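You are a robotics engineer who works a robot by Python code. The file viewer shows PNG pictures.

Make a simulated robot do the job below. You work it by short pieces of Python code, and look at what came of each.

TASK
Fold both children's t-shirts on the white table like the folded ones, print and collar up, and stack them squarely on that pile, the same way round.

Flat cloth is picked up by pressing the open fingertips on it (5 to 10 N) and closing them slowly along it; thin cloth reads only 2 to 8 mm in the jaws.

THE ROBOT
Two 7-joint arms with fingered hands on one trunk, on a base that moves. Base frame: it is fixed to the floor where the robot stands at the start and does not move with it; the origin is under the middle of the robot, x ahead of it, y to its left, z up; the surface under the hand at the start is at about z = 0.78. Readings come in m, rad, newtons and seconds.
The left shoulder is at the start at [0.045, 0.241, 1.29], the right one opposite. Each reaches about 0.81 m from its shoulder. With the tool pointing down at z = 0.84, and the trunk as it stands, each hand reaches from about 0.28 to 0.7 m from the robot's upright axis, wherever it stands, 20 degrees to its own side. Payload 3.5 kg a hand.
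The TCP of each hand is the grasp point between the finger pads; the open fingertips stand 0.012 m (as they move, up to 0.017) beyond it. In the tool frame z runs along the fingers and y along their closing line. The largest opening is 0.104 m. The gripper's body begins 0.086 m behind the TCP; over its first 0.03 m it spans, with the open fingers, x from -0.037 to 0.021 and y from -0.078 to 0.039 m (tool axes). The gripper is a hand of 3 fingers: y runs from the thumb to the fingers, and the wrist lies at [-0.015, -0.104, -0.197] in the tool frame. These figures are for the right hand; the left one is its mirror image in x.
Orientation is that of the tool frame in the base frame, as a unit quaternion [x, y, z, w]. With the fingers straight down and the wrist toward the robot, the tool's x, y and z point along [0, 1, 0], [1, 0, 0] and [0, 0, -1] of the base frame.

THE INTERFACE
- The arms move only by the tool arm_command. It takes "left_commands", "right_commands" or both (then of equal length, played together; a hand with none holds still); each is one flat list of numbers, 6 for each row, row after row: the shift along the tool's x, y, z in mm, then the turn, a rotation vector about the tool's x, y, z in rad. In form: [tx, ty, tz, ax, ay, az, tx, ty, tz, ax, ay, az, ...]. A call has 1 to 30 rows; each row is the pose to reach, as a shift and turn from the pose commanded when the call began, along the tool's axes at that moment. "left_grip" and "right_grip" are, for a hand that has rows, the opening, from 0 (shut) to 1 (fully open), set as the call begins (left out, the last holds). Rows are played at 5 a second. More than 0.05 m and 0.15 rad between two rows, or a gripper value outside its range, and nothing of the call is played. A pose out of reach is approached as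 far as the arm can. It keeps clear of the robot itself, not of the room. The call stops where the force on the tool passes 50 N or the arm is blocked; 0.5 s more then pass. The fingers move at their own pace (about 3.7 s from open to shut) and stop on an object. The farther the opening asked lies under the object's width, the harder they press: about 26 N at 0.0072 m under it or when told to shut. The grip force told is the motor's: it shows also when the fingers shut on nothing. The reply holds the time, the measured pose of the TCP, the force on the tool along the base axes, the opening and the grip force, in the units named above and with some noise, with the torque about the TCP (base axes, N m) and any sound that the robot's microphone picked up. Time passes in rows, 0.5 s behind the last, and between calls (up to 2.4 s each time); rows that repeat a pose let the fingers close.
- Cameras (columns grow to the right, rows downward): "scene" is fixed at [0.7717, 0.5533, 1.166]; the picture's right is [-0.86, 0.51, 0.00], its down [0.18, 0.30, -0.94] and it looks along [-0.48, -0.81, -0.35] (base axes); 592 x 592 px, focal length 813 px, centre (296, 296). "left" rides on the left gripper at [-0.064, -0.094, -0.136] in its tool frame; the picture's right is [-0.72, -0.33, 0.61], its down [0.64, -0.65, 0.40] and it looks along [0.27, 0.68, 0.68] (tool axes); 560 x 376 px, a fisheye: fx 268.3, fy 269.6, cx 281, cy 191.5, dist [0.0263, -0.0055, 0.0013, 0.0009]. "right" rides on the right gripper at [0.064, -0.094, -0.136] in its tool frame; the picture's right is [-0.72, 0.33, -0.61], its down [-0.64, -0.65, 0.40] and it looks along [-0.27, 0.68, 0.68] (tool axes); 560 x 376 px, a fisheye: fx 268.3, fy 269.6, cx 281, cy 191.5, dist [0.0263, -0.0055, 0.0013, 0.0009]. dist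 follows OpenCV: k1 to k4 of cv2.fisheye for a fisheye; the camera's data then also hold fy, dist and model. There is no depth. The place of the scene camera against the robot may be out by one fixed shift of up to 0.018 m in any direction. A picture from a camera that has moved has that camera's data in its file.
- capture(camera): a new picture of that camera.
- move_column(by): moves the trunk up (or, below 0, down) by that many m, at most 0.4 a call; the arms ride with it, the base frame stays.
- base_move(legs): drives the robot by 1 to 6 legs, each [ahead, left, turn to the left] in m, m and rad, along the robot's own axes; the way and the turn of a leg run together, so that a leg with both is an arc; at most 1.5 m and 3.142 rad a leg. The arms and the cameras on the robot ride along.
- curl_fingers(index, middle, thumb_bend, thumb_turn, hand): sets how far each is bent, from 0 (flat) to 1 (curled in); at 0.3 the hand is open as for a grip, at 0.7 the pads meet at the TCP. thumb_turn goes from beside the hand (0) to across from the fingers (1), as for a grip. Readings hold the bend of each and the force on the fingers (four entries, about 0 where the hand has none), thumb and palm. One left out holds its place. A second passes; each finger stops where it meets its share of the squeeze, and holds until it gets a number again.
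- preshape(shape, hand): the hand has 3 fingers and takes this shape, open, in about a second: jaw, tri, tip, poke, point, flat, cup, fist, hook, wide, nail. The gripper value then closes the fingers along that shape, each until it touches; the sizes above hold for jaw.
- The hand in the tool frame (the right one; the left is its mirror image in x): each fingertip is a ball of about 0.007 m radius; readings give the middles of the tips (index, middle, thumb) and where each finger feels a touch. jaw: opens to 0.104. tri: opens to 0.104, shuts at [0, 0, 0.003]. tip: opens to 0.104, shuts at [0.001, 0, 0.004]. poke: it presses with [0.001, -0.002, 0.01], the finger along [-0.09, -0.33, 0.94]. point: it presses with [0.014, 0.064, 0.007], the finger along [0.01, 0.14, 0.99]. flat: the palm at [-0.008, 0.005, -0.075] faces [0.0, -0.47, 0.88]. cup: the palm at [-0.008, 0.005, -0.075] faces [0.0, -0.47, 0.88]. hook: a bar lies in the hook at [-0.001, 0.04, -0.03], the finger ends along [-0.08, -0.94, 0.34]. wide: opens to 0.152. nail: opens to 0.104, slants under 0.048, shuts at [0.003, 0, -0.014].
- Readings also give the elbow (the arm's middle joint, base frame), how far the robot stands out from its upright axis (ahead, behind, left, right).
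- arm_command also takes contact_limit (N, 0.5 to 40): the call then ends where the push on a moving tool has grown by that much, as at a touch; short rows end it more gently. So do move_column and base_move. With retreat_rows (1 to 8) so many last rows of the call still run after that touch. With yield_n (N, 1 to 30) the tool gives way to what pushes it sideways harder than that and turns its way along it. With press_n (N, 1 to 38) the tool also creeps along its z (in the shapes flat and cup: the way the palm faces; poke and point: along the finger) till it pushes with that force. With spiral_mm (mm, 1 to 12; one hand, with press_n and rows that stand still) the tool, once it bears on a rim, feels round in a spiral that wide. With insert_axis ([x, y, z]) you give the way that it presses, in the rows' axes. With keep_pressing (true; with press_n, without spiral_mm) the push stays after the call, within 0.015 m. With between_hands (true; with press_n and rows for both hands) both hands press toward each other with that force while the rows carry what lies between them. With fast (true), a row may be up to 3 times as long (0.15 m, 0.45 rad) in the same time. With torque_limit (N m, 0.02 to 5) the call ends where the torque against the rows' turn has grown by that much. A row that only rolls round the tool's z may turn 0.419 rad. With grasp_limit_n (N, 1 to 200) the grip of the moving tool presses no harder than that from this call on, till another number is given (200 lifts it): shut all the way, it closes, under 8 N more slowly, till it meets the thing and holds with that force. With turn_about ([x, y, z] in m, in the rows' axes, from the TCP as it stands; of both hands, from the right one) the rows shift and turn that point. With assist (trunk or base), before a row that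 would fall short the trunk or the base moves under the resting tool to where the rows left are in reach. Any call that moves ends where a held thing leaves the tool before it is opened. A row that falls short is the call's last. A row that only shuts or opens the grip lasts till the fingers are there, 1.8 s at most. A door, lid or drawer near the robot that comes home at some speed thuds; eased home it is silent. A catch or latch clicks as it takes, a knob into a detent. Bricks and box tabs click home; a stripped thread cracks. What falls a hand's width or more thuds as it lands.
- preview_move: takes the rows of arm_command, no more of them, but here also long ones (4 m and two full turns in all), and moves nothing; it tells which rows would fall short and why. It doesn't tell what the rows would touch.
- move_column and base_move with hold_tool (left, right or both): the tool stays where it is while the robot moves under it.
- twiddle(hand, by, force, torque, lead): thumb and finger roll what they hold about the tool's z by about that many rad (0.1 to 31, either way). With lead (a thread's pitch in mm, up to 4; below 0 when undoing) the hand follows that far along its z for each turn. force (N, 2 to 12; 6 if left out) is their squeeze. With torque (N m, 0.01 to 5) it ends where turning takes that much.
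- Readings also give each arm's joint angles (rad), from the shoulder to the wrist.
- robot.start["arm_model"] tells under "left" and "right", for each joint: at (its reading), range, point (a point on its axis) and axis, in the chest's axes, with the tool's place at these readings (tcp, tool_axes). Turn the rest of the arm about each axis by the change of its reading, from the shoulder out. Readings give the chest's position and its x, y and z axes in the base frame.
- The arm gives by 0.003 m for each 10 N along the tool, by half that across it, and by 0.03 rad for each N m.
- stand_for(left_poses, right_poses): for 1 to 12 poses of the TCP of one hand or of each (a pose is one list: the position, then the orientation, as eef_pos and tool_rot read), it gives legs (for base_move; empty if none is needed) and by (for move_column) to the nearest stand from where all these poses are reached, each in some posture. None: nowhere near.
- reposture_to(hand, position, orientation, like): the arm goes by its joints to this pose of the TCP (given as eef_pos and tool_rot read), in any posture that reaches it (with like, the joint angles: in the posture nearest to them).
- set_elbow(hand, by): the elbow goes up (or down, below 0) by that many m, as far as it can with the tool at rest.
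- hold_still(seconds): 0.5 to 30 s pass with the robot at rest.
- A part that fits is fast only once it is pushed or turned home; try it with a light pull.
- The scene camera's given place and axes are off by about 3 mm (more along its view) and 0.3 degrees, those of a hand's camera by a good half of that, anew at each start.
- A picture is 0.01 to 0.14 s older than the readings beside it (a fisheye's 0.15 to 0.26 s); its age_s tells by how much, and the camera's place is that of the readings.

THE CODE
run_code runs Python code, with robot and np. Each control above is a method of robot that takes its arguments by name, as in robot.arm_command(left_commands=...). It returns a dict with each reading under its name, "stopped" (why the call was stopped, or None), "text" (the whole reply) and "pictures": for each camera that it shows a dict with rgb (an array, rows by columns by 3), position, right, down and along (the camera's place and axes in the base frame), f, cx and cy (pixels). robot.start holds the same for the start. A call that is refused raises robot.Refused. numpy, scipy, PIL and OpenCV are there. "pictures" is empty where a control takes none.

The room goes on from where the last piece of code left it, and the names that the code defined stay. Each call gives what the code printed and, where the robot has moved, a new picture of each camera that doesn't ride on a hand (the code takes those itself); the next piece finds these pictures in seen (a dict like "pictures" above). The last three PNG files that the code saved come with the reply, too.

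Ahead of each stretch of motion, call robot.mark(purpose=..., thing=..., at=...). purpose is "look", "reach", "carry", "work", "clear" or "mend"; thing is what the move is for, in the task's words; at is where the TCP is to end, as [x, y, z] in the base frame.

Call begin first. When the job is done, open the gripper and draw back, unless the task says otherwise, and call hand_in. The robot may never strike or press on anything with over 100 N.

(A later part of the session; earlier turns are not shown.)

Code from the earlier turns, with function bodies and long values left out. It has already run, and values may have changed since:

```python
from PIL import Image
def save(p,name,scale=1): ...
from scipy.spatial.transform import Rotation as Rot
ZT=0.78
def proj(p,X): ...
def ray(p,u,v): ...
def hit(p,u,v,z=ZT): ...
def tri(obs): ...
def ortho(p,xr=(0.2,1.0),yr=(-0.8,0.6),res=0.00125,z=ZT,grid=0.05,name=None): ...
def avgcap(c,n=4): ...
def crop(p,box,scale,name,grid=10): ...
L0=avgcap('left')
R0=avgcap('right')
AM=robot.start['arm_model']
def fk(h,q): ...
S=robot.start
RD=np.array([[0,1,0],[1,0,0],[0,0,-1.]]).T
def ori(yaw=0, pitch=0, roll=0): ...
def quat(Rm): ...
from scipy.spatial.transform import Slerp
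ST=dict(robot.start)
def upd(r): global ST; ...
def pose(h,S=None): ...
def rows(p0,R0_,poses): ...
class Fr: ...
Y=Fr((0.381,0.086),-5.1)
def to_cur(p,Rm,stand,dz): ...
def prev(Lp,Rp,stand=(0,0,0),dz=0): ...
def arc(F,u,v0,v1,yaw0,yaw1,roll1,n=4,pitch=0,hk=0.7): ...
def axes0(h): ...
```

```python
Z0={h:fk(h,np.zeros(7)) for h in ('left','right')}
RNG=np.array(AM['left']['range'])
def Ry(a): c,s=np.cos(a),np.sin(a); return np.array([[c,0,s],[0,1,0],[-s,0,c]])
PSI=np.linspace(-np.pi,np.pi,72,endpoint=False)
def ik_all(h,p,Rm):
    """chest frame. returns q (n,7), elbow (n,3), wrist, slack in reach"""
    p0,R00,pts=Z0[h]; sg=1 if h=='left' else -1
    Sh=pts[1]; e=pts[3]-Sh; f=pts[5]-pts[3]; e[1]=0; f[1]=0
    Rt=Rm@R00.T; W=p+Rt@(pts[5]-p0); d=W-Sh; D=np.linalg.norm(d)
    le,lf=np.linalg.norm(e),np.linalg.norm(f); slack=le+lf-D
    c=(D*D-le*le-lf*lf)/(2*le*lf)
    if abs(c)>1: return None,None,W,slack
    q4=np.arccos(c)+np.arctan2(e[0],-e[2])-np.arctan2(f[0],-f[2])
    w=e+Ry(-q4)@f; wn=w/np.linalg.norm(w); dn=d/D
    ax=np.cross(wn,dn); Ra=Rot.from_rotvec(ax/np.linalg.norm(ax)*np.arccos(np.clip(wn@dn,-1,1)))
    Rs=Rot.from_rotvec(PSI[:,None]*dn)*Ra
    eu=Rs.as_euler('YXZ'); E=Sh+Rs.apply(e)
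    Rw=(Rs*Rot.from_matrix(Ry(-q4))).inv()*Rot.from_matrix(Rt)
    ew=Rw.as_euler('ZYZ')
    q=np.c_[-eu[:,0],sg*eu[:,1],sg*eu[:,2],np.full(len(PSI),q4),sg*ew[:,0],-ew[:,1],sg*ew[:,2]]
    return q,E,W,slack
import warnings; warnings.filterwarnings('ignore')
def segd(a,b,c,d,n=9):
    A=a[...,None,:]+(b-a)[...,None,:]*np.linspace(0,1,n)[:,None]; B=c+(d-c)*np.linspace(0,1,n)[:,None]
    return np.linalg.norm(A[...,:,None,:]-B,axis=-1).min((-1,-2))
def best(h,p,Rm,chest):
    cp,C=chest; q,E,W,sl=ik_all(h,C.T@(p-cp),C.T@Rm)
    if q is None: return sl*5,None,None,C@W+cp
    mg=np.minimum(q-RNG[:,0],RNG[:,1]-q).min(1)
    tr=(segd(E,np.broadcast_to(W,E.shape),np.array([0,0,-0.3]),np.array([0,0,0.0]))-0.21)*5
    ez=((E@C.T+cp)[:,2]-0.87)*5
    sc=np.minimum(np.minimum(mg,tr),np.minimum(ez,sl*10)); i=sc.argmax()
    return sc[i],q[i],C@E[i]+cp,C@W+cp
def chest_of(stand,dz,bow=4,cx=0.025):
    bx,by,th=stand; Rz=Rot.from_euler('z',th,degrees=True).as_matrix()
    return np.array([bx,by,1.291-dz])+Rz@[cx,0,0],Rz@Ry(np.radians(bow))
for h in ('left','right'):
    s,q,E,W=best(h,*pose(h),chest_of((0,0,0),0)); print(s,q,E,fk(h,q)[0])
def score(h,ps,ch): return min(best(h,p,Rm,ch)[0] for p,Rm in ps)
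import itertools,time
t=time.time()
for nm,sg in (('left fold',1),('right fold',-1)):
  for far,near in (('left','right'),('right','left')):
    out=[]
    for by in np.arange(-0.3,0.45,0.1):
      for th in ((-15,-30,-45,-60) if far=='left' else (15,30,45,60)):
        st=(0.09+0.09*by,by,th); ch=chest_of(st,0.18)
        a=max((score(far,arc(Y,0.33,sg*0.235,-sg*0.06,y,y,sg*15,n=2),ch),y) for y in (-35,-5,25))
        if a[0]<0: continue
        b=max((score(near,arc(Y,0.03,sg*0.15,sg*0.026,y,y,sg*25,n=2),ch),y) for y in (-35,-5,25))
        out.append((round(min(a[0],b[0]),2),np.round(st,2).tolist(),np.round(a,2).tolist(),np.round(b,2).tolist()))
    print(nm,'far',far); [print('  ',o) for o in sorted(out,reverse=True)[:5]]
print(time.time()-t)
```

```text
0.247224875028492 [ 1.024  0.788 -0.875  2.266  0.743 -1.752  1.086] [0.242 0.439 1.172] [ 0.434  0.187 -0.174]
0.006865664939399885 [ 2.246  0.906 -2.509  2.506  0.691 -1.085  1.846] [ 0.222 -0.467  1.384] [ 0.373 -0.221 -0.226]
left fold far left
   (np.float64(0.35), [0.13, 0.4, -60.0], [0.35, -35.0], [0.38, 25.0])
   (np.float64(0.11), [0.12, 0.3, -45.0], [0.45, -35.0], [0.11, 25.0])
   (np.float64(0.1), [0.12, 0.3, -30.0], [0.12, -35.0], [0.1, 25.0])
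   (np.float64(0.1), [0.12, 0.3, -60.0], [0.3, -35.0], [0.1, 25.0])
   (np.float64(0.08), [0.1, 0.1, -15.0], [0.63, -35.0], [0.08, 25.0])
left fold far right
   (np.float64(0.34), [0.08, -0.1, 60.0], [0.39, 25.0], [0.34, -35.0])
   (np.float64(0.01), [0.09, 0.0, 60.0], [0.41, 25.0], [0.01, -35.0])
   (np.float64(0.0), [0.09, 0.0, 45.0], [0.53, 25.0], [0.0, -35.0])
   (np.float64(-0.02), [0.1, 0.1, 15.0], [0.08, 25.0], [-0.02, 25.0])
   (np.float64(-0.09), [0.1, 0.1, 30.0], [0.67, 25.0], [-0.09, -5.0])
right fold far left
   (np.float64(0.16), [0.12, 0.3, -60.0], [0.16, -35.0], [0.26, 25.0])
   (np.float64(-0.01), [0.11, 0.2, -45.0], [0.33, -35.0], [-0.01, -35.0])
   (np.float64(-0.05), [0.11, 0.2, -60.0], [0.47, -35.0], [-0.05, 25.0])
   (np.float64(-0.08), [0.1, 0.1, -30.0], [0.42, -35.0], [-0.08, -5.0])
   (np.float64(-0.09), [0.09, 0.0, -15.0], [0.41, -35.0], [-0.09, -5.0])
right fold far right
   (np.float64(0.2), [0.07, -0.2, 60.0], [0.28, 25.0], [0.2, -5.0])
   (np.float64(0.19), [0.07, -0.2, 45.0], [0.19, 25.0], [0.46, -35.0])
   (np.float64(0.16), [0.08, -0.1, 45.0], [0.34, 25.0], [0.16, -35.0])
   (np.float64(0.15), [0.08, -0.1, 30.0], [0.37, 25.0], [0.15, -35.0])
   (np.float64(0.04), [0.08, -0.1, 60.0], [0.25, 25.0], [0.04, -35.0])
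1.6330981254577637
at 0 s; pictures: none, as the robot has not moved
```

```python
def orit(yaw,tilt,F,pitch=0):
    # tilt about the shirt's long axis: >0 fingers point to +v
    return Rot.from_rotvec(np.r_[F.u,0]*np.radians(tilt)).as_matrix()@ori(yaw,pitch)
def arc(F,u,v0,v1,yaw,tilt,n=2,hk=0.7,pitch=0):
    out=[]
    for t in np.linspace(0,1,n+1):
        a=np.pi*t; out.append((F(u,(v0+v1)/2+(v0-v1)/2*np.cos(a),0.792+0.015*t+hk*abs(v0-v1)/2*np.sin(a)),orit(yaw,tilt*t,F,pitch)))
    return out
for nm,sg in (('left fold',1),('right fold',-1)):
  for far,near in (('left','right'),('right','left')):
    out=[]
    for by,bx,dz in itertools.product(np.arange(-0.2,0.35,0.1),(0.03,0.06,0.09),(0.12,0.18)):
      for th in ((0,-15,-30,-45) if far=='left' else (0,15,30,45)):
        st=(bx+0.09*by,by,th); ch=chest_of(st,dz)
        a=max((score(far,arc(Y,0.33,sg*0.235,-sg*0.06,y,sg*10),ch),y) for y in (-35,-5,25))
        if a[0]<0.1: continue
        b=max((score(near,arc(Y,0.035,sg*0.15,sg*0.026,y,sg*25),ch),y) for y in ((-5,25,55,85) if near=='right' else (-5,-35,-65,-95)))
        out.append((float(round(min(a[0],b[0]),2)),np.round(st,2).tolist(),dz,np.round(a,2).tolist(),np.round(b,2).tolist()))
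    print(nm,'far',far); [print('  ',o) for o in sorted(out,reverse=True)[:8]]
ortho(L0,xr=(-0.3,1.2),yr=(-0.8,1.2),res=0.002,z=0.0,grid=0.1,name='a.png');ortho(R0,xr=(-0.3,1.2),yr=(-1.2,0.8),res=0.002,z=0.0,grid=0.1,name='b.png');
```

```text
left fold far left
   (0.38, [0.12, 0.3, -45.0], 0.18, [0.52, -35.0], [0.38, 55.0])
   (0.38, [0.12, 0.3, -45.0], 0.12, [0.52, -35.0], [0.38, 55.0])
   (0.32, [0.09, 0.3, -45.0], 0.18, [0.49, -35.0], [0.32, 55.0])
   (0.31, [0.09, 0.3, -45.0], 0.12, [0.35, -35.0], [0.31, 55.0])
   (0.3, [0.08, 0.2, -30.0], 0.18, [0.51, -35.0], [0.3, 55.0])
   (0.3, [0.08, 0.2, -30.0], 0.12, [0.37, -35.0], [0.3, 55.0])
   (0.29, [0.11, 0.2, -30.0], 0.18, [0.71, -35.0], [0.29, 85.0])
   (0.29, [0.11, 0.2, -30.0], 0.12, [0.58, -35.0], [0.29, 85.0])
left fold far right
   (0.22, [0.09, 0.0, 45.0], 0.12, [0.42, 25.0], [0.22, -65.0])
   (0.21, [0.09, 0.0, 45.0], 0.18, [0.44, 25.0], [0.21, -65.0])
   (0.2, [0.1, 0.1, 30.0], 0.12, [0.52, 25.0], [0.2, -65.0])
   (0.19, [0.06, 0.0, 45.0], 0.12, [0.22, 25.0], [0.19, -35.0])
   (0.18, [0.1, 0.1, 30.0], 0.18, [0.57, 25.0], [0.18, -65.0])
   (0.18, [0.06, 0.0, 45.0], 0.18, [0.38, 25.0], [0.18, -35.0])
   (0.16, [0.07, 0.1, 30.0], 0.12, [0.3, 25.0], [0.16, -65.0])
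   (0.15, [0.07, 0.1, 30.0], 0.18, [0.47, 25.0], [0.15, -65.0])
right fold far left
   (0.33, [0.11, 0.2, -45.0], 0.18, [0.33, -35.0], [0.33, 55.0])
   (0.26, [0.1, 0.1, -30.0], 0.12, [0.26, -35.0], [0.26, 55.0])
   (0.24, [0.1, 0.1, -30.0], 0.18, [0.42, -35.0], [0.24, 55.0])
   (0.22, [0.07, 0.1, -30.0], 0.18, [0.22, -35.0], [0.24, 55.0])
   (0.2, [0.09, 0.0, -15.0], 0.12, [0.24, -35.0], [0.2, 55.0])
   (0.19, [0.09, 0.0, -15.0], 0.18, [0.41, -35.0], [0.19, 85.0])
   (0.17, [0.11, 0.2, -45.0], 0.12, [0.17, -35.0], [0.34, 55.0])
   (0.17, [0.06, 0.0, -15.0], 0.18, [0.17, -35.0], [0.17, 55.0])
right fold far right
   (0.38, [0.09, 0.0, 15.0], 0.18, [0.38, 25.0], [0.45, -95.0])
   (0.35, [0.1, 0.1, 0.0], 0.18, [0.35, 25.0], [0.42, -95.0])
   (0.3, [0.08, -0.1, 30.0], 0.18, [0.3, 25.0], [0.47, -65.0])
   (0.26, [0.08, -0.1, 45.0], 0.18, [0.42, 25.0], [0.26, -65.0])
   (0.26, [0.08, -0.1, 45.0], 0.12, [0.53, 25.0], [0.26, -65.0])
   (0.24, [0.09, 0.0, 30.0], 0.18, [0.57, 25.0], [0.24, -65.0])
   (0.24, [0.09, 0.0, 30.0], 0.12, [0.63, 25.0], [0.24, -65.0])
   (0.24, [0.09, 0.0, 15.0], 0.12, [0.24, 25.0], [0.44, -95.0])
at 0 s; pictures: a.png, b.png
```

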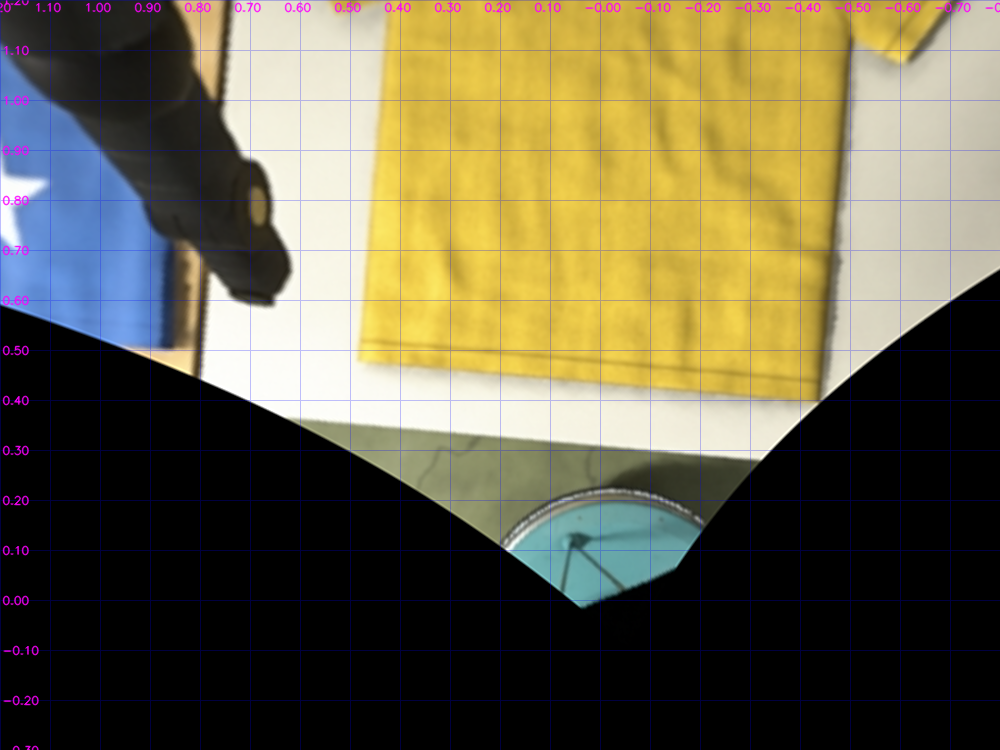

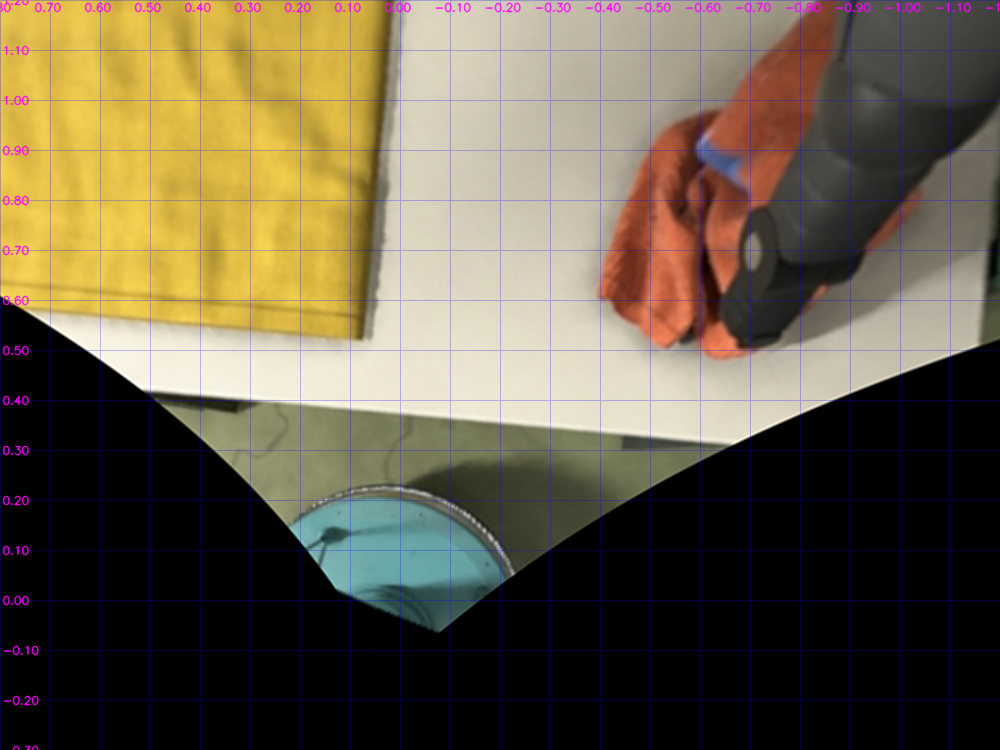

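```python
def brief(r):
    print('t',r.get('time_s'),'stopped:',r.get('stopped'))
    for h in ('left','right'):
        print(' ',h[0].upper(),np.array(r[h+'_eef_pos']),'F',r[h+'_wrist_force'],'w',r[h+'_width'],'g',r[h+'_finger_force'],'ff',r[h+'_finger forces'],'q',np.round(r[h+'_joint angles'],2),'el',r[h+'_elbow'])
    print('  base',r['robot x, y, heading'],'chest',r['chest position'],r['chest axes'][0])
def leg_to(x,y,th,frm=None):
    bx,by,bt=frm if frm is not None else ST['robot x, y, heading']; d=np.array([x-bx,y-by]); c,s=np.cos(bt),np.sin(bt)
    d=np.array([c*d[0]+s*d[1],-s*d[0]+c*d[1]]); a=np.radians(th)-bt
    if abs(a)>1e-4:
        V=np.array([[np.sin(a),-(1-np.cos(a))],[1-np.cos(a),np.sin(a)]])/a; d=np.linalg.solve(V,d)
    return [float(d[0]),float(d[1]),float(a)]
def chest(): return np.array(ST['chest position']),np.array(ST['chest axes']).T
robot.mark(purpose='reach',thing='yellow t-shirt, left sleeve and hem corner',at=Y(0.33,0.22,0.79).tolist())
r=upd(robot.base_move(legs=[leg_to(0.085,0.21,-30)])); brief(r)
L1=avgcap('left');R1=avgcap('right')
r=upd(robot.move_column(by=-0.16)); print(r['text'])
save(R1,'a.png',2); save(L1,'b.png',2)
```

```text
t 2.2 stopped: None
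  L [0.565 0.153 1.087] F [0.2, -0.5, -0.6] w 0.1037 g 0.1 ff [0.0, 0.0, 0.0, 0.1, 0.0, 0.0] q [ 1.1   0.83 -0.97  2.26  0.78 -1.7   1.14] el [0.515, 0.478, 1.19]
  R [ 0.307 -0.17   1.04 ] F [0.7, 0.6, -0.4] w 0.1036 g 0.1 ff [0.0, 0.0, 0.1, 0.1, 0.0, 0.0] q [ 0.28  0.3  -0.16  2.5   0.22 -2.01  0.36] el [0.041, -0.14, 1.013]
  base [0.0822, 0.2058, -0.512] chest [0.1062, 0.197, 1.2913] [0.8689, -0.4902, -0.0694]
time_s: 4.7
left_eef_pos: [0.5639, 0.153, 0.9284]
left_tool_rot: [0.864, 0.504, -0.001, 0.002]
left_wrist_force: [0.6, -0.5, 0.1]
left_torque: [0.07, 0.08, 0.02]
left_width: 0.1037
left_finger_force: 0.0
left_shape: jaw
left_bend: [0.3, 0.3, 0.3, 0.97]
left_finger forces: [0.0, 0.1, 0.0, 0.0, 0.0, 0.0]
left_fingertips: [[-0.0064, 0.0582, 0.0036], [0.0112, 0.0593, 0.0048], [0.0, -0.0595, 0.0019]]
left_joint angles: [0.944, 0.707, -0.66, 2.442, 0.665, -1.953, 1.037]
left_elbow: [0.527, 0.444, 0.967]
right_eef_pos: [0.3167, -0.1759, 0.8406]
right_tool_rot: [0.862, 0.503, -0.03, -0.051]
right_wrist_force: [0.1, 0.4, 0.3]
right_torque: [-0.07, 0.04, -0.03]
right_width: 0.1036
right_finger_force: 0.0
right_shape: jaw
right_bend: [0.3, 0.3, 0.3, 0.97]
right_finger forces: [0.0, 0.1, 0.0, 0.0, 0.1, 0.0]
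right_fingertips: [[0.0057, 0.0578, 0.0032], [-0.0103, 0.0589, 0.0044], [0.0003, -0.0589, 0.002]]
right_joint angles: [0.291, 0.305, -0.161, 2.51, 0.227, -2.014, 0.377]
right_elbow: [0.05, -0.147, 0.843]
trunk travel left (down, up): [-0.225, 0.529]
robot x, y, heading: [0.0823, 0.2062, -0.514]
stands out: [0.52, 0.24, 0.5, 0.39]
chest position: [0.1448, 0.1748, 1.1319]
chest axes: [[0.8542, -0.4823, -0.1941], [0.4917, 0.8708, 0.0], [0.1691, -0.0954, 0.981]]
the right hand was carried 0.011 m aside
at 5 s; pictures: scene, a.png, b.png
```

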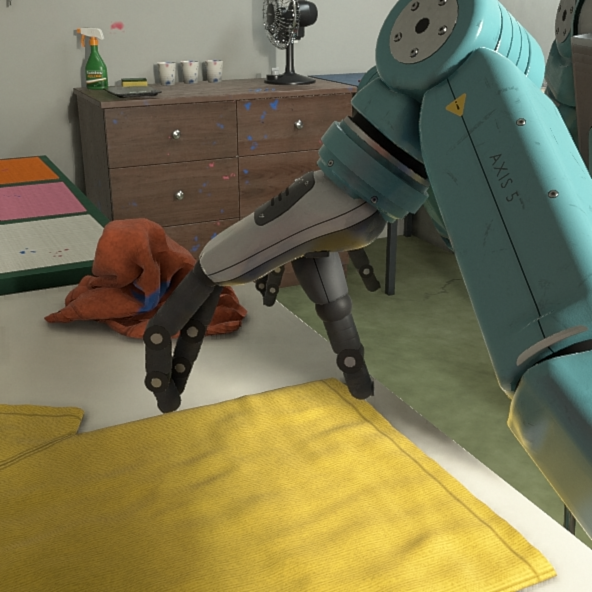

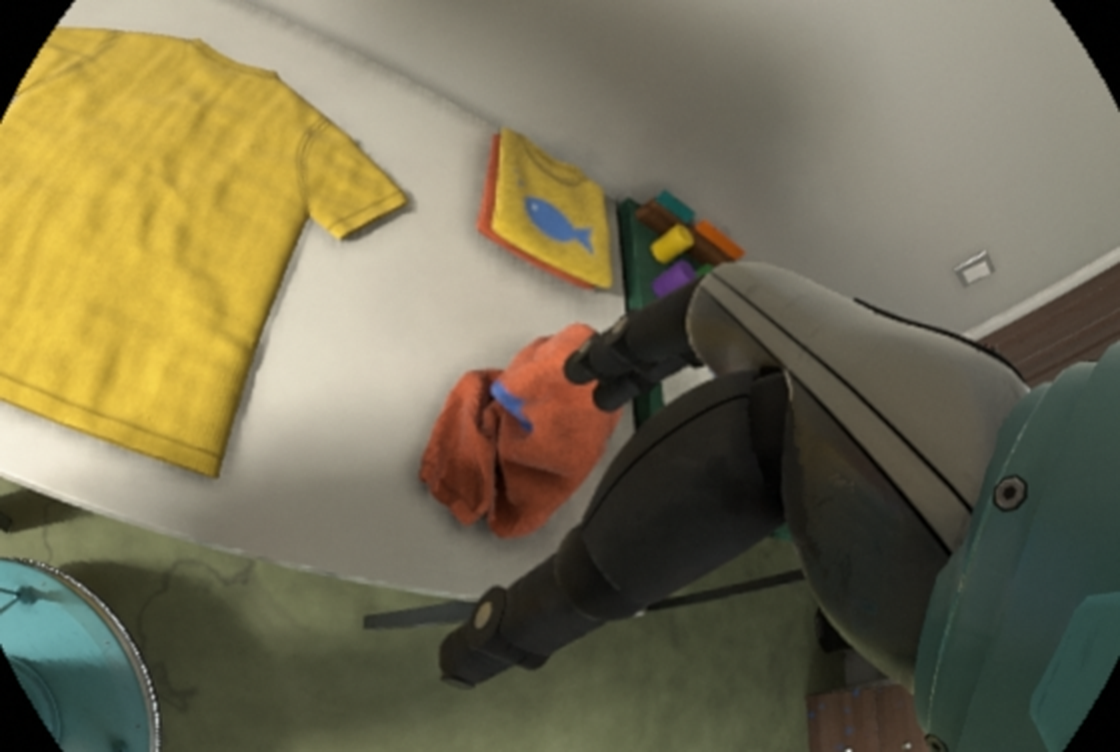

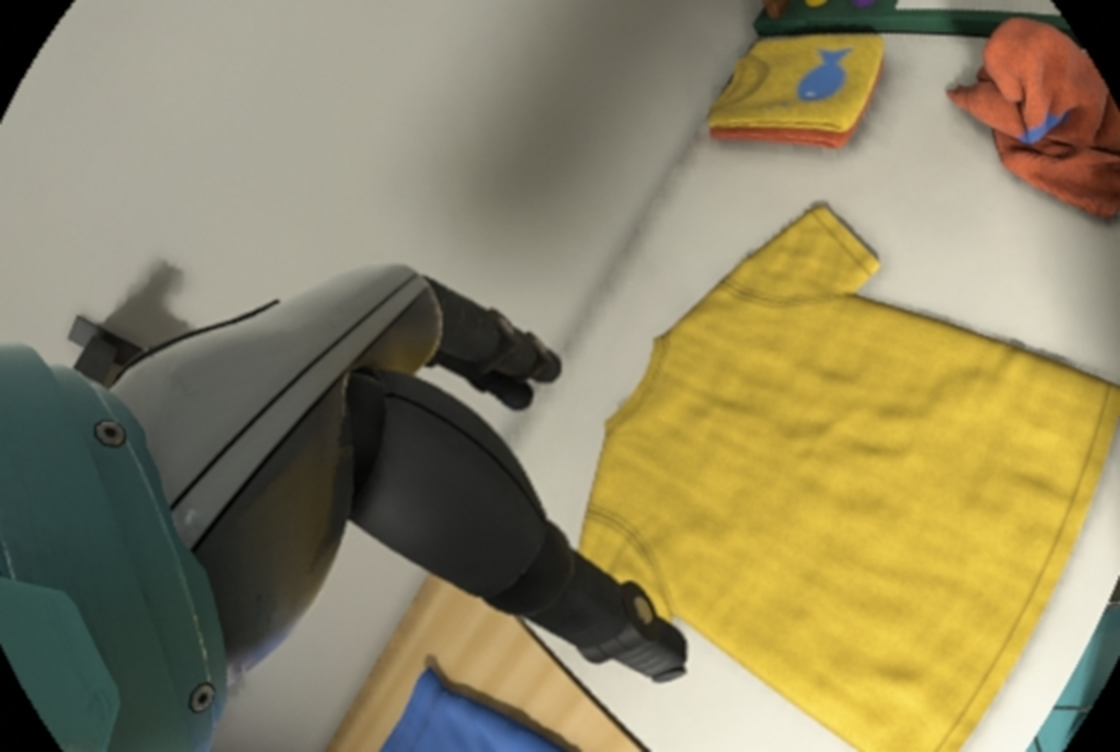

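```python
a=ortho(L1,xr=(0.6,0.95),yr=(-0.55,-0.22),res=0.0006,z=0.81);b=ortho(R1,xr=(0.6,0.95),yr=(-0.55,-0.22),res=0.0006,z=0.81)
Image.fromarray(np.hstack([a,b])).save('a.png')
def blob(p,box):
    im=p['rgb'][box[1]:box[3],box[0]:box[2]].astype(int); m=(im[...,2]>im[...,0]+25)
    v,u=np.nonzero(m); return u.mean()+box[0],v.mean()+box[1]
print(tri([(L1,*blob(L1,(390,20,440,55))),(R1,*blob(R1,(255,92,302,132)))]))
def path(wps,vmax=0.04,wmax=0.12,nmin=1,n=None,ease=True):
    """smooth path through waypoints [(p,R)], first is the start; returns rows (without start)"""
    from scipy.interpolate import PchipInterpolator
    P=np.array([w[0] for w in wps]); Rs=Rot.from_matrix(np.array([w[1] for w in wps]))
    d=np.maximum(np.linalg.norm(np.diff(P,axis=0),axis=1)/vmax,(Rs[:-1].inv()*Rs[1:]).magnitude()/wmax)+1e-6
    s=np.r_[0,np.cumsum(d)]; f=PchipInterpolator(s,P); sl=Slerp(s,Rs)
    N=n or max(nmin,int(np.ceil(s[-1]*(1.15 if ease else 1))))
    t=np.arange(1,N+1)/N
    if ease: t=t-0.25*np.sin(2*np.pi*t)/(2*np.pi)*1.0
    t=np.clip(t*s[-1],0,s[-1])
    return [(f(x),sl(x).as_matrix()) for x in t]
def plan(L=None,R=None,vmax=0.038,wmax=0.115,nmin=1,ease=True):
    W={h:[pose(h)]+w for h,w in (('left',L),('right',R)) if w}
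    n=max(len(path(w,vmax,wmax,nmin,ease=ease)) for w in W.values())
    return {h:path(w,vmax,wmax,n=n,ease=ease) for h,w in W.items()}
def cmds(pl): return {h+'_commands':rows(*pose(h),ps) for h,ps in pl.items()}
def pv(pl):
    t=robot.preview_move(**cmds(pl))['text']; print('\n'.join(l for l in t.split('\n') if 'fingertips' not in l))
def go(pl,**kw):
    r=upd(robot.arm_command(**cmds(pl),**kw)); brief(r); 
    ex=[l for l in r['text'].split('\n') if not any(l.startswith(k) for k in ('time_s','left_','right_','trunk travel','robot x','stands out','chest '))]
    if ex: print('  >>',ex)
    return r
OL=ori(-35); OR=ori(60)
gL=Y(0.328,0.220); gR=Y(0.032,0.140)
def foldarc(F,g,O,vf,tilt,n=6,hk=0.72,z0=0.795,z1=0.812):
    u,v0=F.inv(g); v1=2*vf-v0; out=[]
    for t in np.linspace(0,1,n+1)[1:]:
        a=np.pi*t
        out.append((F(u,(v0+v1)/2+(v0-v1)/2*np.cos(a),z0+(z1-z0)*t+hk*abs(v0-v1)/2*np.sin(a)),Rot.from_rotvec(np.r_[F.u,0]*np.radians(tilt*t)).as_matrix()@O))
    return out
up=lambda p,z:np.r_[p[:2],z]
Lw=[(up(gL,0.83),OL),(up(gL,0.795),OL)]+foldarc(Y,gL,OL,0.088,20)
Rw=[(np.array([0.37,0.02,0.90]),ori(15)),(up(gR,0.83),OR),(up(gR,0.795),OR)]+foldarc(Y,gR,OR,0.088,35)
pv({'left':[Lw[0]]+Lw,'right':Rw})
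for h,w in (('left',Lw),('right',Rw)):
    for p,Rm in w:
        s,q,E,W=best(h,p,Rm,chest()); print(h,p,round(s,2),q,E,W)
```

```text
(array([ 0.732, -0.381,  0.814]), [np.float64(0.001908263125832054), np.float64(0.0019082631258321402)])
right hand would fall short: row 1, 2, 3, 4, 5, 6 (row 1: joint 4, 6 at its end (1 is at the shoulder); short by 0.208 m and 0.768 rad; another posture of the arm reaches the last pose; with assist the robot looks for a place from which the rows are in reach)
left [0.727 0.276 0.83 ] 0.61 [ 0.556  1.095 -0.395  1.9    0.899 -1.117  0.42 ] [0.477 0.566 0.999] [0.65  0.348 1.027]
left [0.727 0.276 0.795] 0.66 [ 0.58   1.124 -0.546  1.851  0.864 -0.981  0.471] [0.477 0.568 1.004] [0.65  0.348 0.992]
left [0.726 0.258 0.845] 0.6 [ 0.693  1.045 -0.482  1.918  0.847 -1.253  0.455] [0.492 0.547 0.997] [0.648 0.319 1.046]
left [0.721 0.21  0.883] 0.6 [ 1.113  1.011 -0.874  1.91   0.872 -1.367  0.617] [0.533 0.512 1.034] [0.642 0.259 1.087]
left [0.716 0.144 0.899] 0.71 [ 1.716  0.874 -1.583  1.804  1.005 -1.268  0.877] [0.572 0.454 1.117] [0.636 0.182 1.104]
left [0.71  0.079 0.889] 0.77 [ 1.853  0.61  -1.8    1.617  1.076 -1.228  0.979] [0.583 0.376 1.144] [0.629 0.104 1.096]
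left [0.705 0.031 0.857] 0.76 [ 1.776  0.403 -1.8    1.401  1.054 -1.244  0.969] [0.577 0.313 1.124] [0.623 0.044 1.064]
left [0.704 0.013 0.812] 0.69 [ 1.605  0.291 -1.68   1.227  0.916 -1.294  0.893] [0.564 0.282 1.077] [0.621 0.014 1.02 ]
right [0.37 0.02 0.9 ] -0.01 [ 2.765 -0.12  -2.532  2.522  0.13  -0.558  2.739] [ 0.227 -0.088  1.365] [ 0.273 -0.022  1.097]
right [0.425 0.223 0.83 ] 0.26 [ 1.688 -0.097 -1.849  1.852  1.057 -0.764  0.605] [ 0.329 -0.141  1.097] [0.386 0.125 1.027]
right [0.425 0.223 0.795] 0.29 [ 1.599 -0.101 -1.896  1.803  0.975 -0.741  0.594] [ 0.326 -0.138  1.069] [0.386 0.125 0.992]
right [0.425 0.216 0.817] 0.31 [ 1.79  -0.077 -2.017  1.877  0.917 -0.492  0.82 ] [ 0.328 -0.148  1.123] [0.384 0.098 1.003]
right [0.423 0.197 0.833] 0.36 [ 1.914 -0.016 -2.123  1.95   0.64  -0.289  1.161] [ 0.319 -0.166  1.157] [0.381 0.061 1.006]
right [0.421 0.171 0.841] 0.45 [ 1.567  0.266 -1.83   1.998  1.053 -0.455  0.414] [ 0.271 -0.233  1.062] [0.377 0.018 0.999]
right [0.418 0.145 0.839] 0.51 [ 1.716  0.323 -2.044  2.002  0.963 -0.133  0.562] [ 0.264 -0.251  1.1  ] [ 0.373 -0.023  0.98 ]
right [0.417 0.126 0.828] 0.55 [ 1.549  0.452 -1.951  1.959  1.923 -0.131 -0.542] [ 0.229 -0.273  1.057] [ 0.37  -0.055  0.951]
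right [0.416 0.119 0.812] 0.61 [ 1.262  0.532 -1.711  1.879  2.125 -0.297 -0.922] [ 0.188 -0.273  0.992] [ 0.369 -0.074  0.916]
at 5 s; pictures: scene, a.png
```

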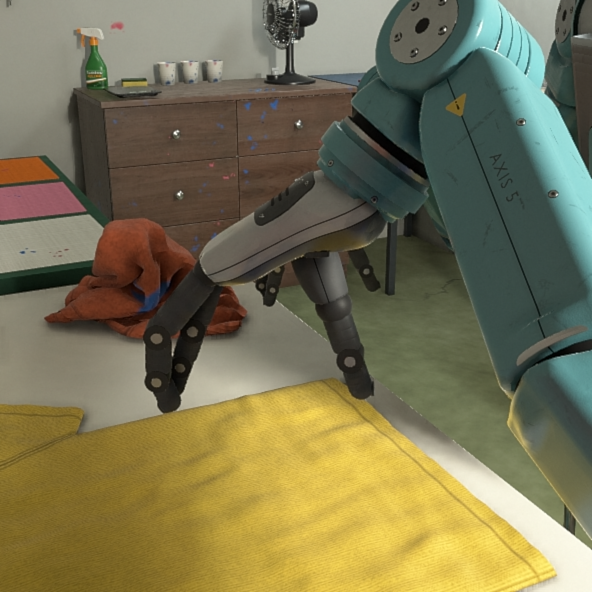

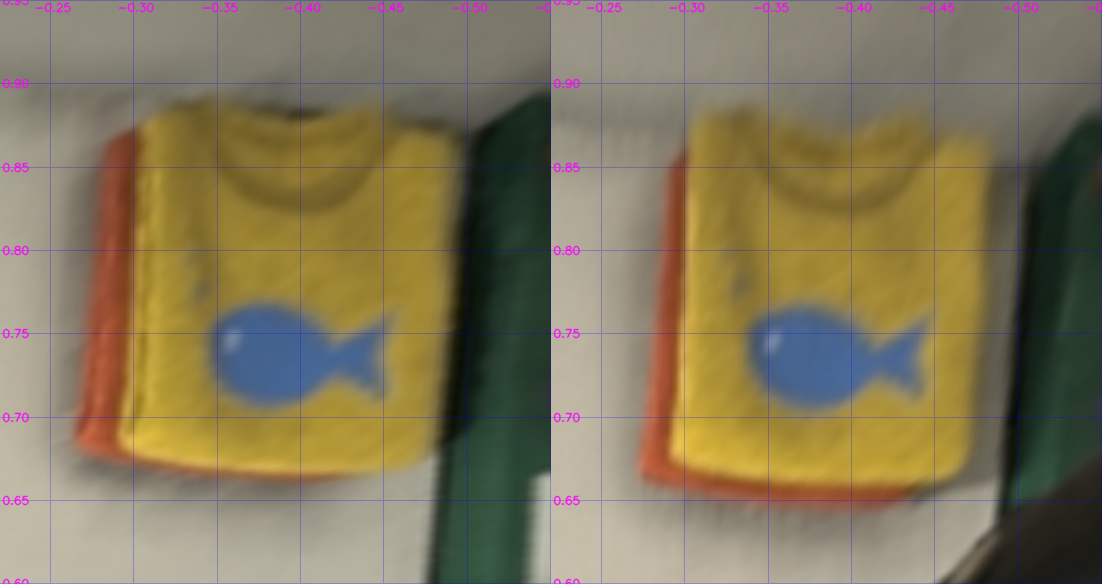

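```python
for mid in [[(np.array([0.44,-0.13,0.86]),ori(-5)),(np.array([0.47,0.05,0.86]),ori(40))],[(np.array([0.45,-0.15,0.86]),ori(-10)),(np.array([0.50,0.0,0.87]),ori(30))],[(np.array([0.42,-0.08,0.85]),ori(15))]]:
    pl=plan(L=[(np.array([0.69,0.25,0.89]),OL),(up(gL,0.83),OL)],R=mid+[(up(gR,0.83),OR)])
    print(len(pl['left'])); pv(pl)
q0=np.array(ST['right_joint angles']); s,q1,E,W=best('right',up(gR,0.86),OR,chest()); cp,C=chest()
for t in np.linspace(0,1,8):
    p,Rm,pts=fk('right',q0+(q1-q0)*t); print(C@p+cp,C@pts[3]+cp,C@pts[5]+cp)
```

```text
18
every row is in reach
19
every row is in reach
18
every row is in reach
[ 0.317 -0.175  0.841] [ 0.05  -0.147  0.843] [ 0.239 -0.149  1.049]
[ 0.413 -0.095  0.886] [ 0.115 -0.156  0.855] [ 0.288 -0.111  1.071]
[0.466 0.005 0.936] [ 0.175 -0.163  0.882] [ 0.324 -0.061  1.096]
[0.477 0.105 0.97 ] [ 0.227 -0.167  0.921] [ 0.345 -0.003  1.115]
[0.459 0.187 0.974] [ 0.27  -0.166  0.968] [0.355 0.053 1.12 ]
[0.433 0.237 0.949] [ 0.302 -0.161  1.023] [0.36  0.099 1.109]
[0.417 0.249 0.905] [ 0.323 -0.152  1.08 ] [0.368 0.125 1.085]
[0.425 0.223 0.86 ] [ 0.332 -0.138  1.139] [0.386 0.125 1.057]
at 5 s; pictures: scene
```

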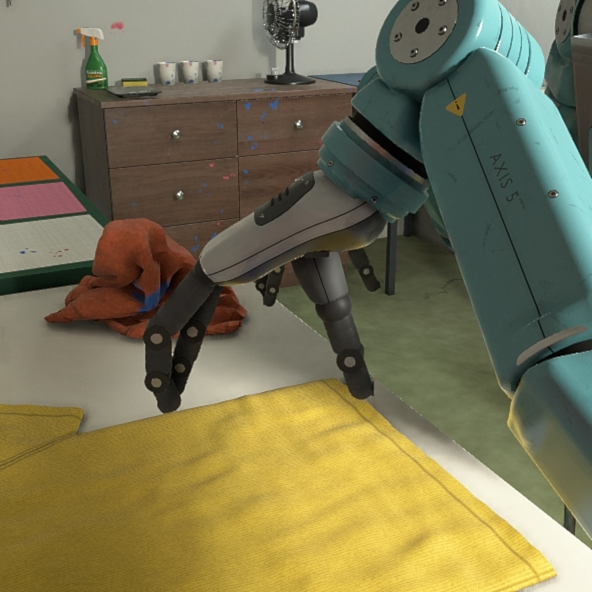

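```python
robot.mark(purpose='reach',thing='yellow t-shirt, left sleeve and hem corner',at=up(gL,0.795).tolist())
pl=plan(L=[(np.array([0.68,0.245,0.90]),OL)],R=[(np.array([0.43,-0.10,0.86]),ori(5)),(np.array([0.455,0.03,0.86]),ori(35))])
r=go(pl,left_grip=0.42,right_grip=0.42)
print(r['left_fingertips'],r['right_fingertips'])
L2=avgcap('left');R2=avgcap('right')
ortho(L2,xr=(0.3,0.9),yr=(-0.25,0.4),res=0.0008,z=0.783,name='a.png');ortho(R2,xr=(0.3,0.9),yr=(-0.25,0.4),res=0.0008,z=0.783,name='b.png');
```

```text
t 7.5 stopped: None
  L [0.68  0.245 0.899] F [-0.3, -0.6, 0.3] w 0.0434 g 0.1 ff [0.1, 0.0, 0.1, 0.1, 0.0, 0.1] q [ 0.71  1.13 -0.43  2.14  0.93 -1.35  0.63] el [0.492, 0.562, 1.019]
  R [0.455 0.03  0.859] F [0.7, -0.2, 0.2] w 0.0441 g 0.0 ff [0.0, 0.0, 0.0, 0.1, 0.0, 0.0] q [ 0.83  0.21 -0.83  2.08  0.73 -1.61  0.07] el [0.192, -0.175, 0.898]
  base [0.0824, 0.2061, -0.514] chest [0.1452, 0.1745, 1.1317] [0.8541, -0.4823, -0.1947]
  >> ["left joints allow a turn about the tool's z of: [3.491, -2.269]", "right joints allow a turn about the tool's z of: [0.873, -3.316]"]
[[-0.0057, 0.0285, 0.0043], [0.0108, 0.029, 0.0041], [0.0, -0.0294, 0.0027]] [[0.0057, 0.0296, 0.0045], [-0.0106, 0.0278, 0.0036], [0.0003, -0.031, 0.0026]]
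at 7 s; pictures: scene, a.png, b.png
```

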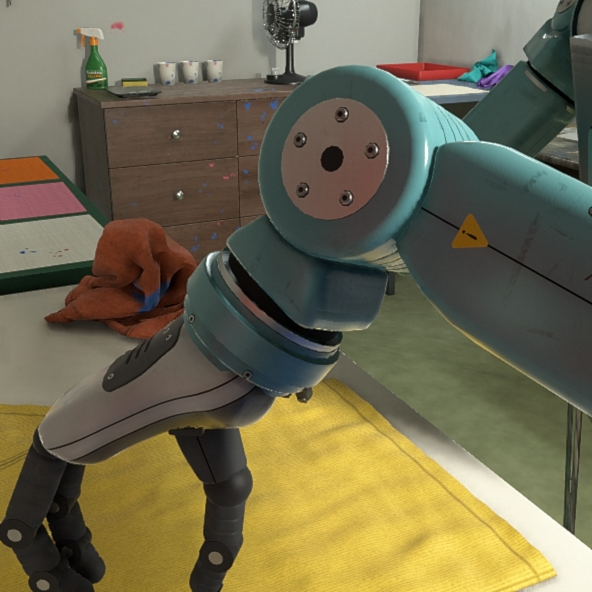

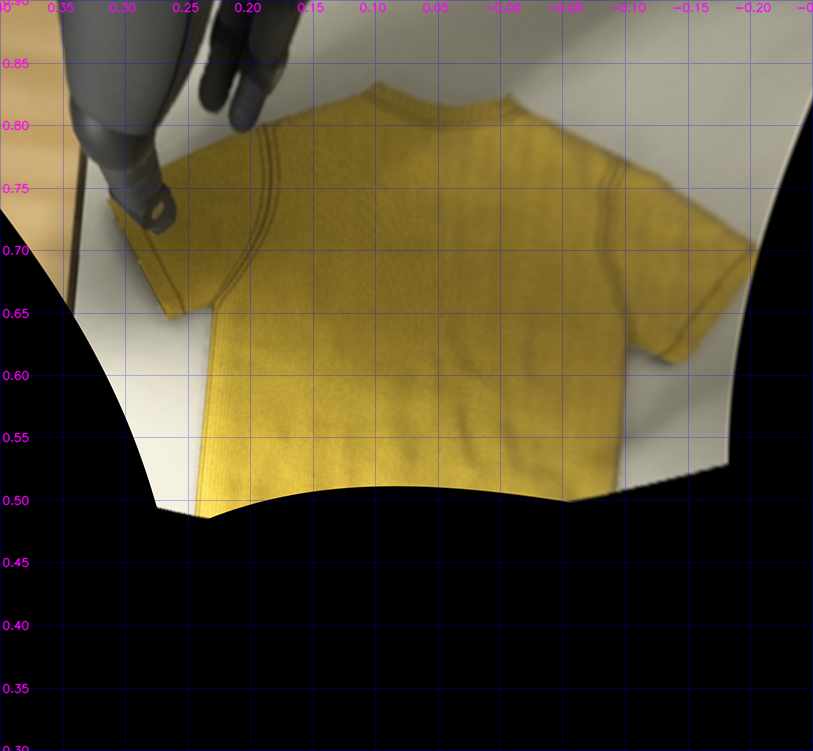

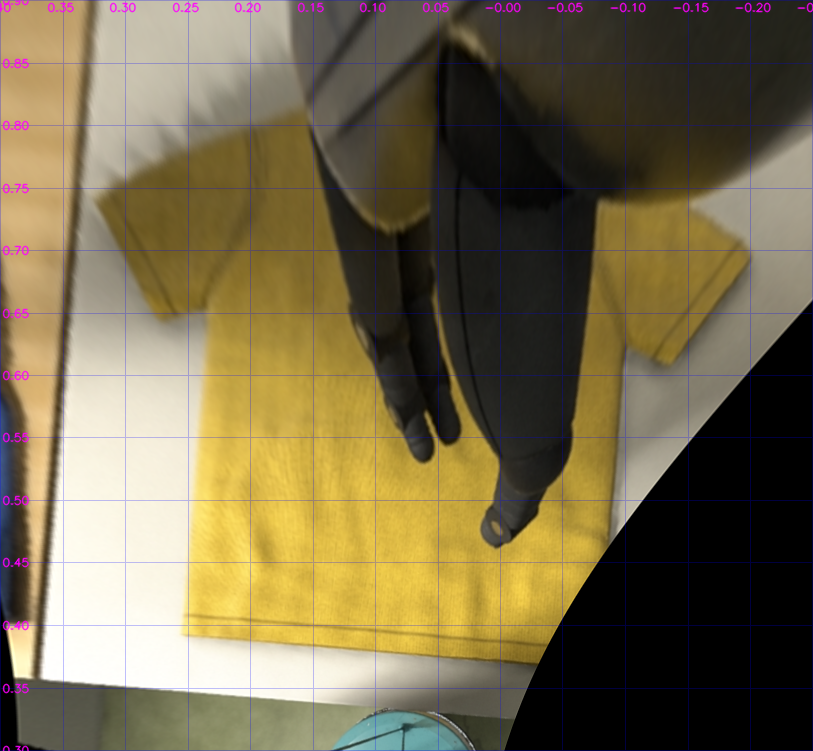

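```python
gL=np.array([0.727,0.267,ZT]); gR=np.array([0.421,0.217,ZT])
pl=plan(L=[(up(gL,0.835),OL),(up(gL,0.80),OL)],R=[(np.array([0.435,0.17,0.85]),ori(55)),(up(gR,0.825),OR),(up(gR,0.80),OR)])
pv(pl); r=go(pl)
def hold(hs,n,**kw):
    k={h+'_commands':[0.0]*(6*n) for h in hs}
    r=upd(robot.arm_command(**k,**kw)); brief(r)
    ex=[l for l in r['text'].split('\n') if not any(l.startswith(k) for k in ('time_s','left_','right_','trunk travel','robot x','stands out','chest ','left joints','right joints'))]
    if ex: print('  >>',ex)
    return r
B=('left','right')
r=hold(B,4,press_n=7)
def look(sc=2,cs=('left','right')):
    global LL,RR
    LL=avgcap('left',3);RR=avgcap('right',3)
    if 'left' in cs: save(LL,'l.png',sc)
    if 'right' in cs: save(RR,'r.png',sc)
look()
```

```text
every row is in reach
t 9.2 stopped: None
  L [0.727 0.267 0.8  ] F [-0.3, -0.5, 0.3] w 0.0434 g 0.0 ff [0.1, 0.0, 0.0, 0.0, 0.0, 0.1] q [ 0.57  1.07 -0.48  1.86  0.84 -1.05  0.44] el [0.478, 0.559, 0.99]
  R [0.421 0.218 0.8  ] F [-0.1, 0.0, 0.0] w 0.0441 g 0.1 ff [0.1, 0.0, 0.0, 0.1, 0.0, 0.1] q [ 1.03 -0.03 -1.42  1.84  0.78 -1.24  0.14] el [0.259, -0.123, 0.928]
  base [0.0824, 0.2061, -0.514] chest [0.1453, 0.1745, 1.1312] [0.854, -0.4822, -0.1951]
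  >> ["left joints allow a turn about the tool's z of: [2.967, -1.396]", "right joints allow a turn about the tool's z of: [0.175, -1.396]"]
t 10.4 stopped: None
  L [0.727 0.267 0.793] F [-0.3, 0.5, 7.4] w 0.0436 g 0.1 ff [0.0, 0.1, 0.0, 0.0, 0.0, 0.0] q [ 0.56  1.06 -0.49  1.85  0.82 -1.03  0.44] el [0.476, 0.558, 0.987]
  R [0.421 0.217 0.793] F [1.7, 0.1, 8.4] w 0.0441 g 0.0 ff [0.0, 0.0, 0.1, 0.1, 0.0, 0.0] q [ 1.02 -0.02 -1.42  1.83  0.77 -1.22  0.14] el [0.256, -0.123, 0.925]
  base [0.0824, 0.2061, -0.512] chest [0.1445, 0.1745, 1.1315] [0.8543, -0.4822, -0.1943]
at 10 s; pictures: scene, l.png, r.png
```

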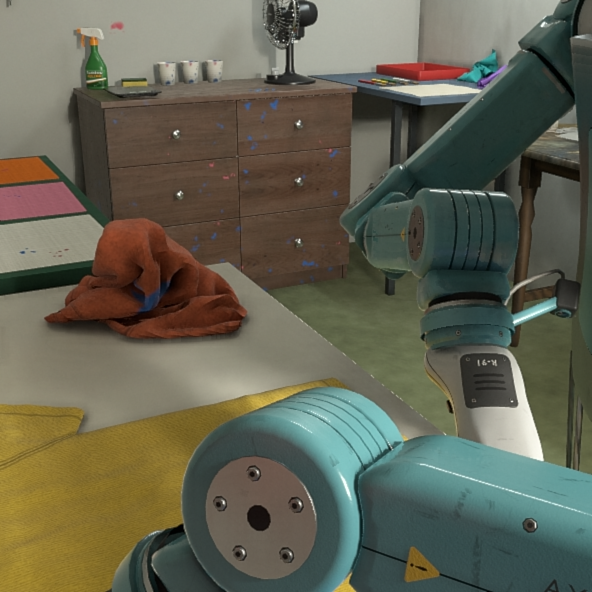

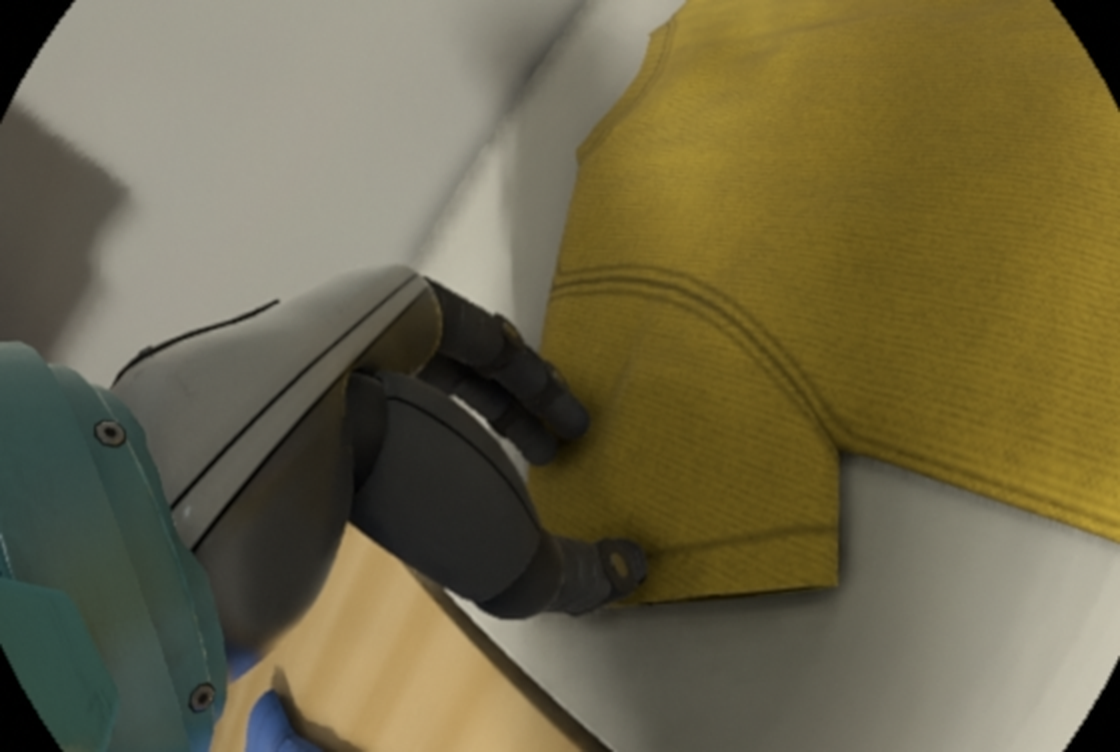

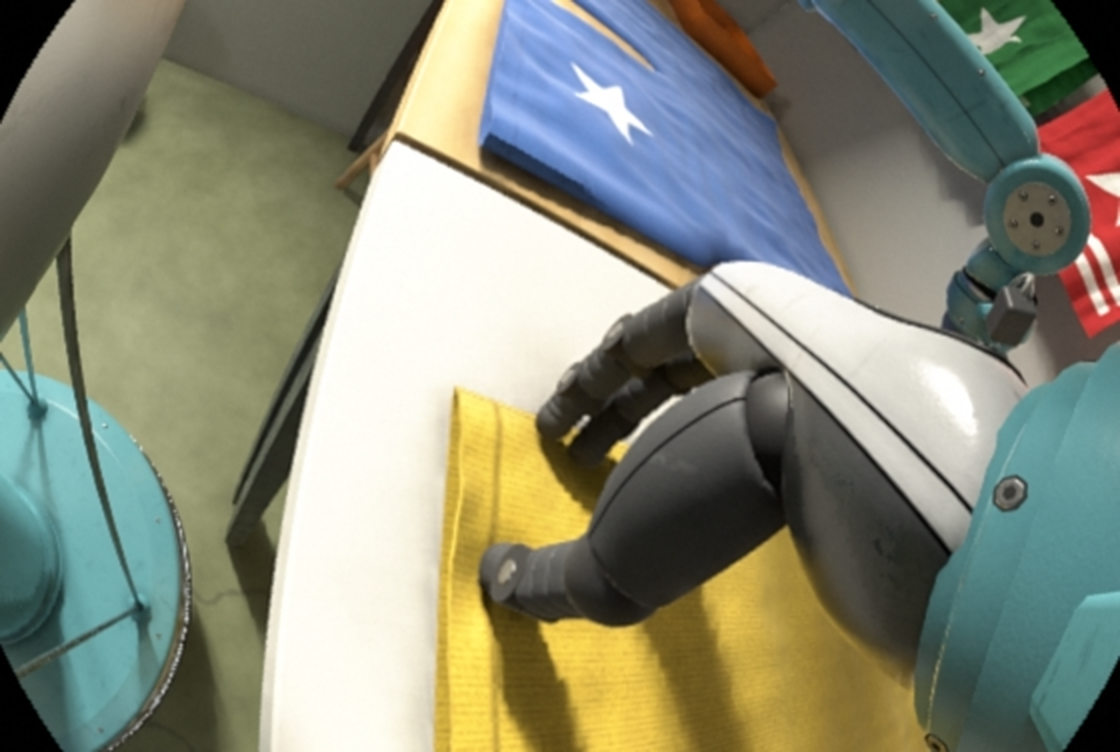

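```python
r=hold(B,9,press_n=7,left_grip=0,right_grip=0)
print(r['left_fingertips'],r['right_fingertips'])
look()
```

```text
t 15.0 stopped: None
  L [0.727 0.267 0.794] F [-1.5, -0.9, 7.2] w 0.0 g 26.2 ff [0.1, 0.0, 0.0, 0.0, 0.0, 0.0] q [ 0.56  1.06 -0.49  1.85  0.82 -1.03  0.44] el [0.477, 0.558, 0.987]
  R [0.421 0.218 0.794] F [0.9, -0.1, 7.9] w 0.0 g 26.4 ff [0.0, 0.0, 0.0, 0.0, 0.0, 0.0] q [ 1.02 -0.03 -1.42  1.83  0.77 -1.23  0.14] el [0.256, -0.123, 0.925]
  base [0.0824, 0.2061, -0.514] chest [0.1444, 0.1743, 1.1313] [0.8542, -0.4823, -0.1943]
[[-0.0048, 0.0034, 0.0043], [0.0109, 0.0017, 0.0047], [0.0002, -0.0116, 0.0044]] [[0.006, 0.0031, 0.0043], [-0.0108, 0.0035, 0.0049], [-0.0017, -0.0101, 0.0051]]
at 15 s; pictures: scene, l.png, r.png
```

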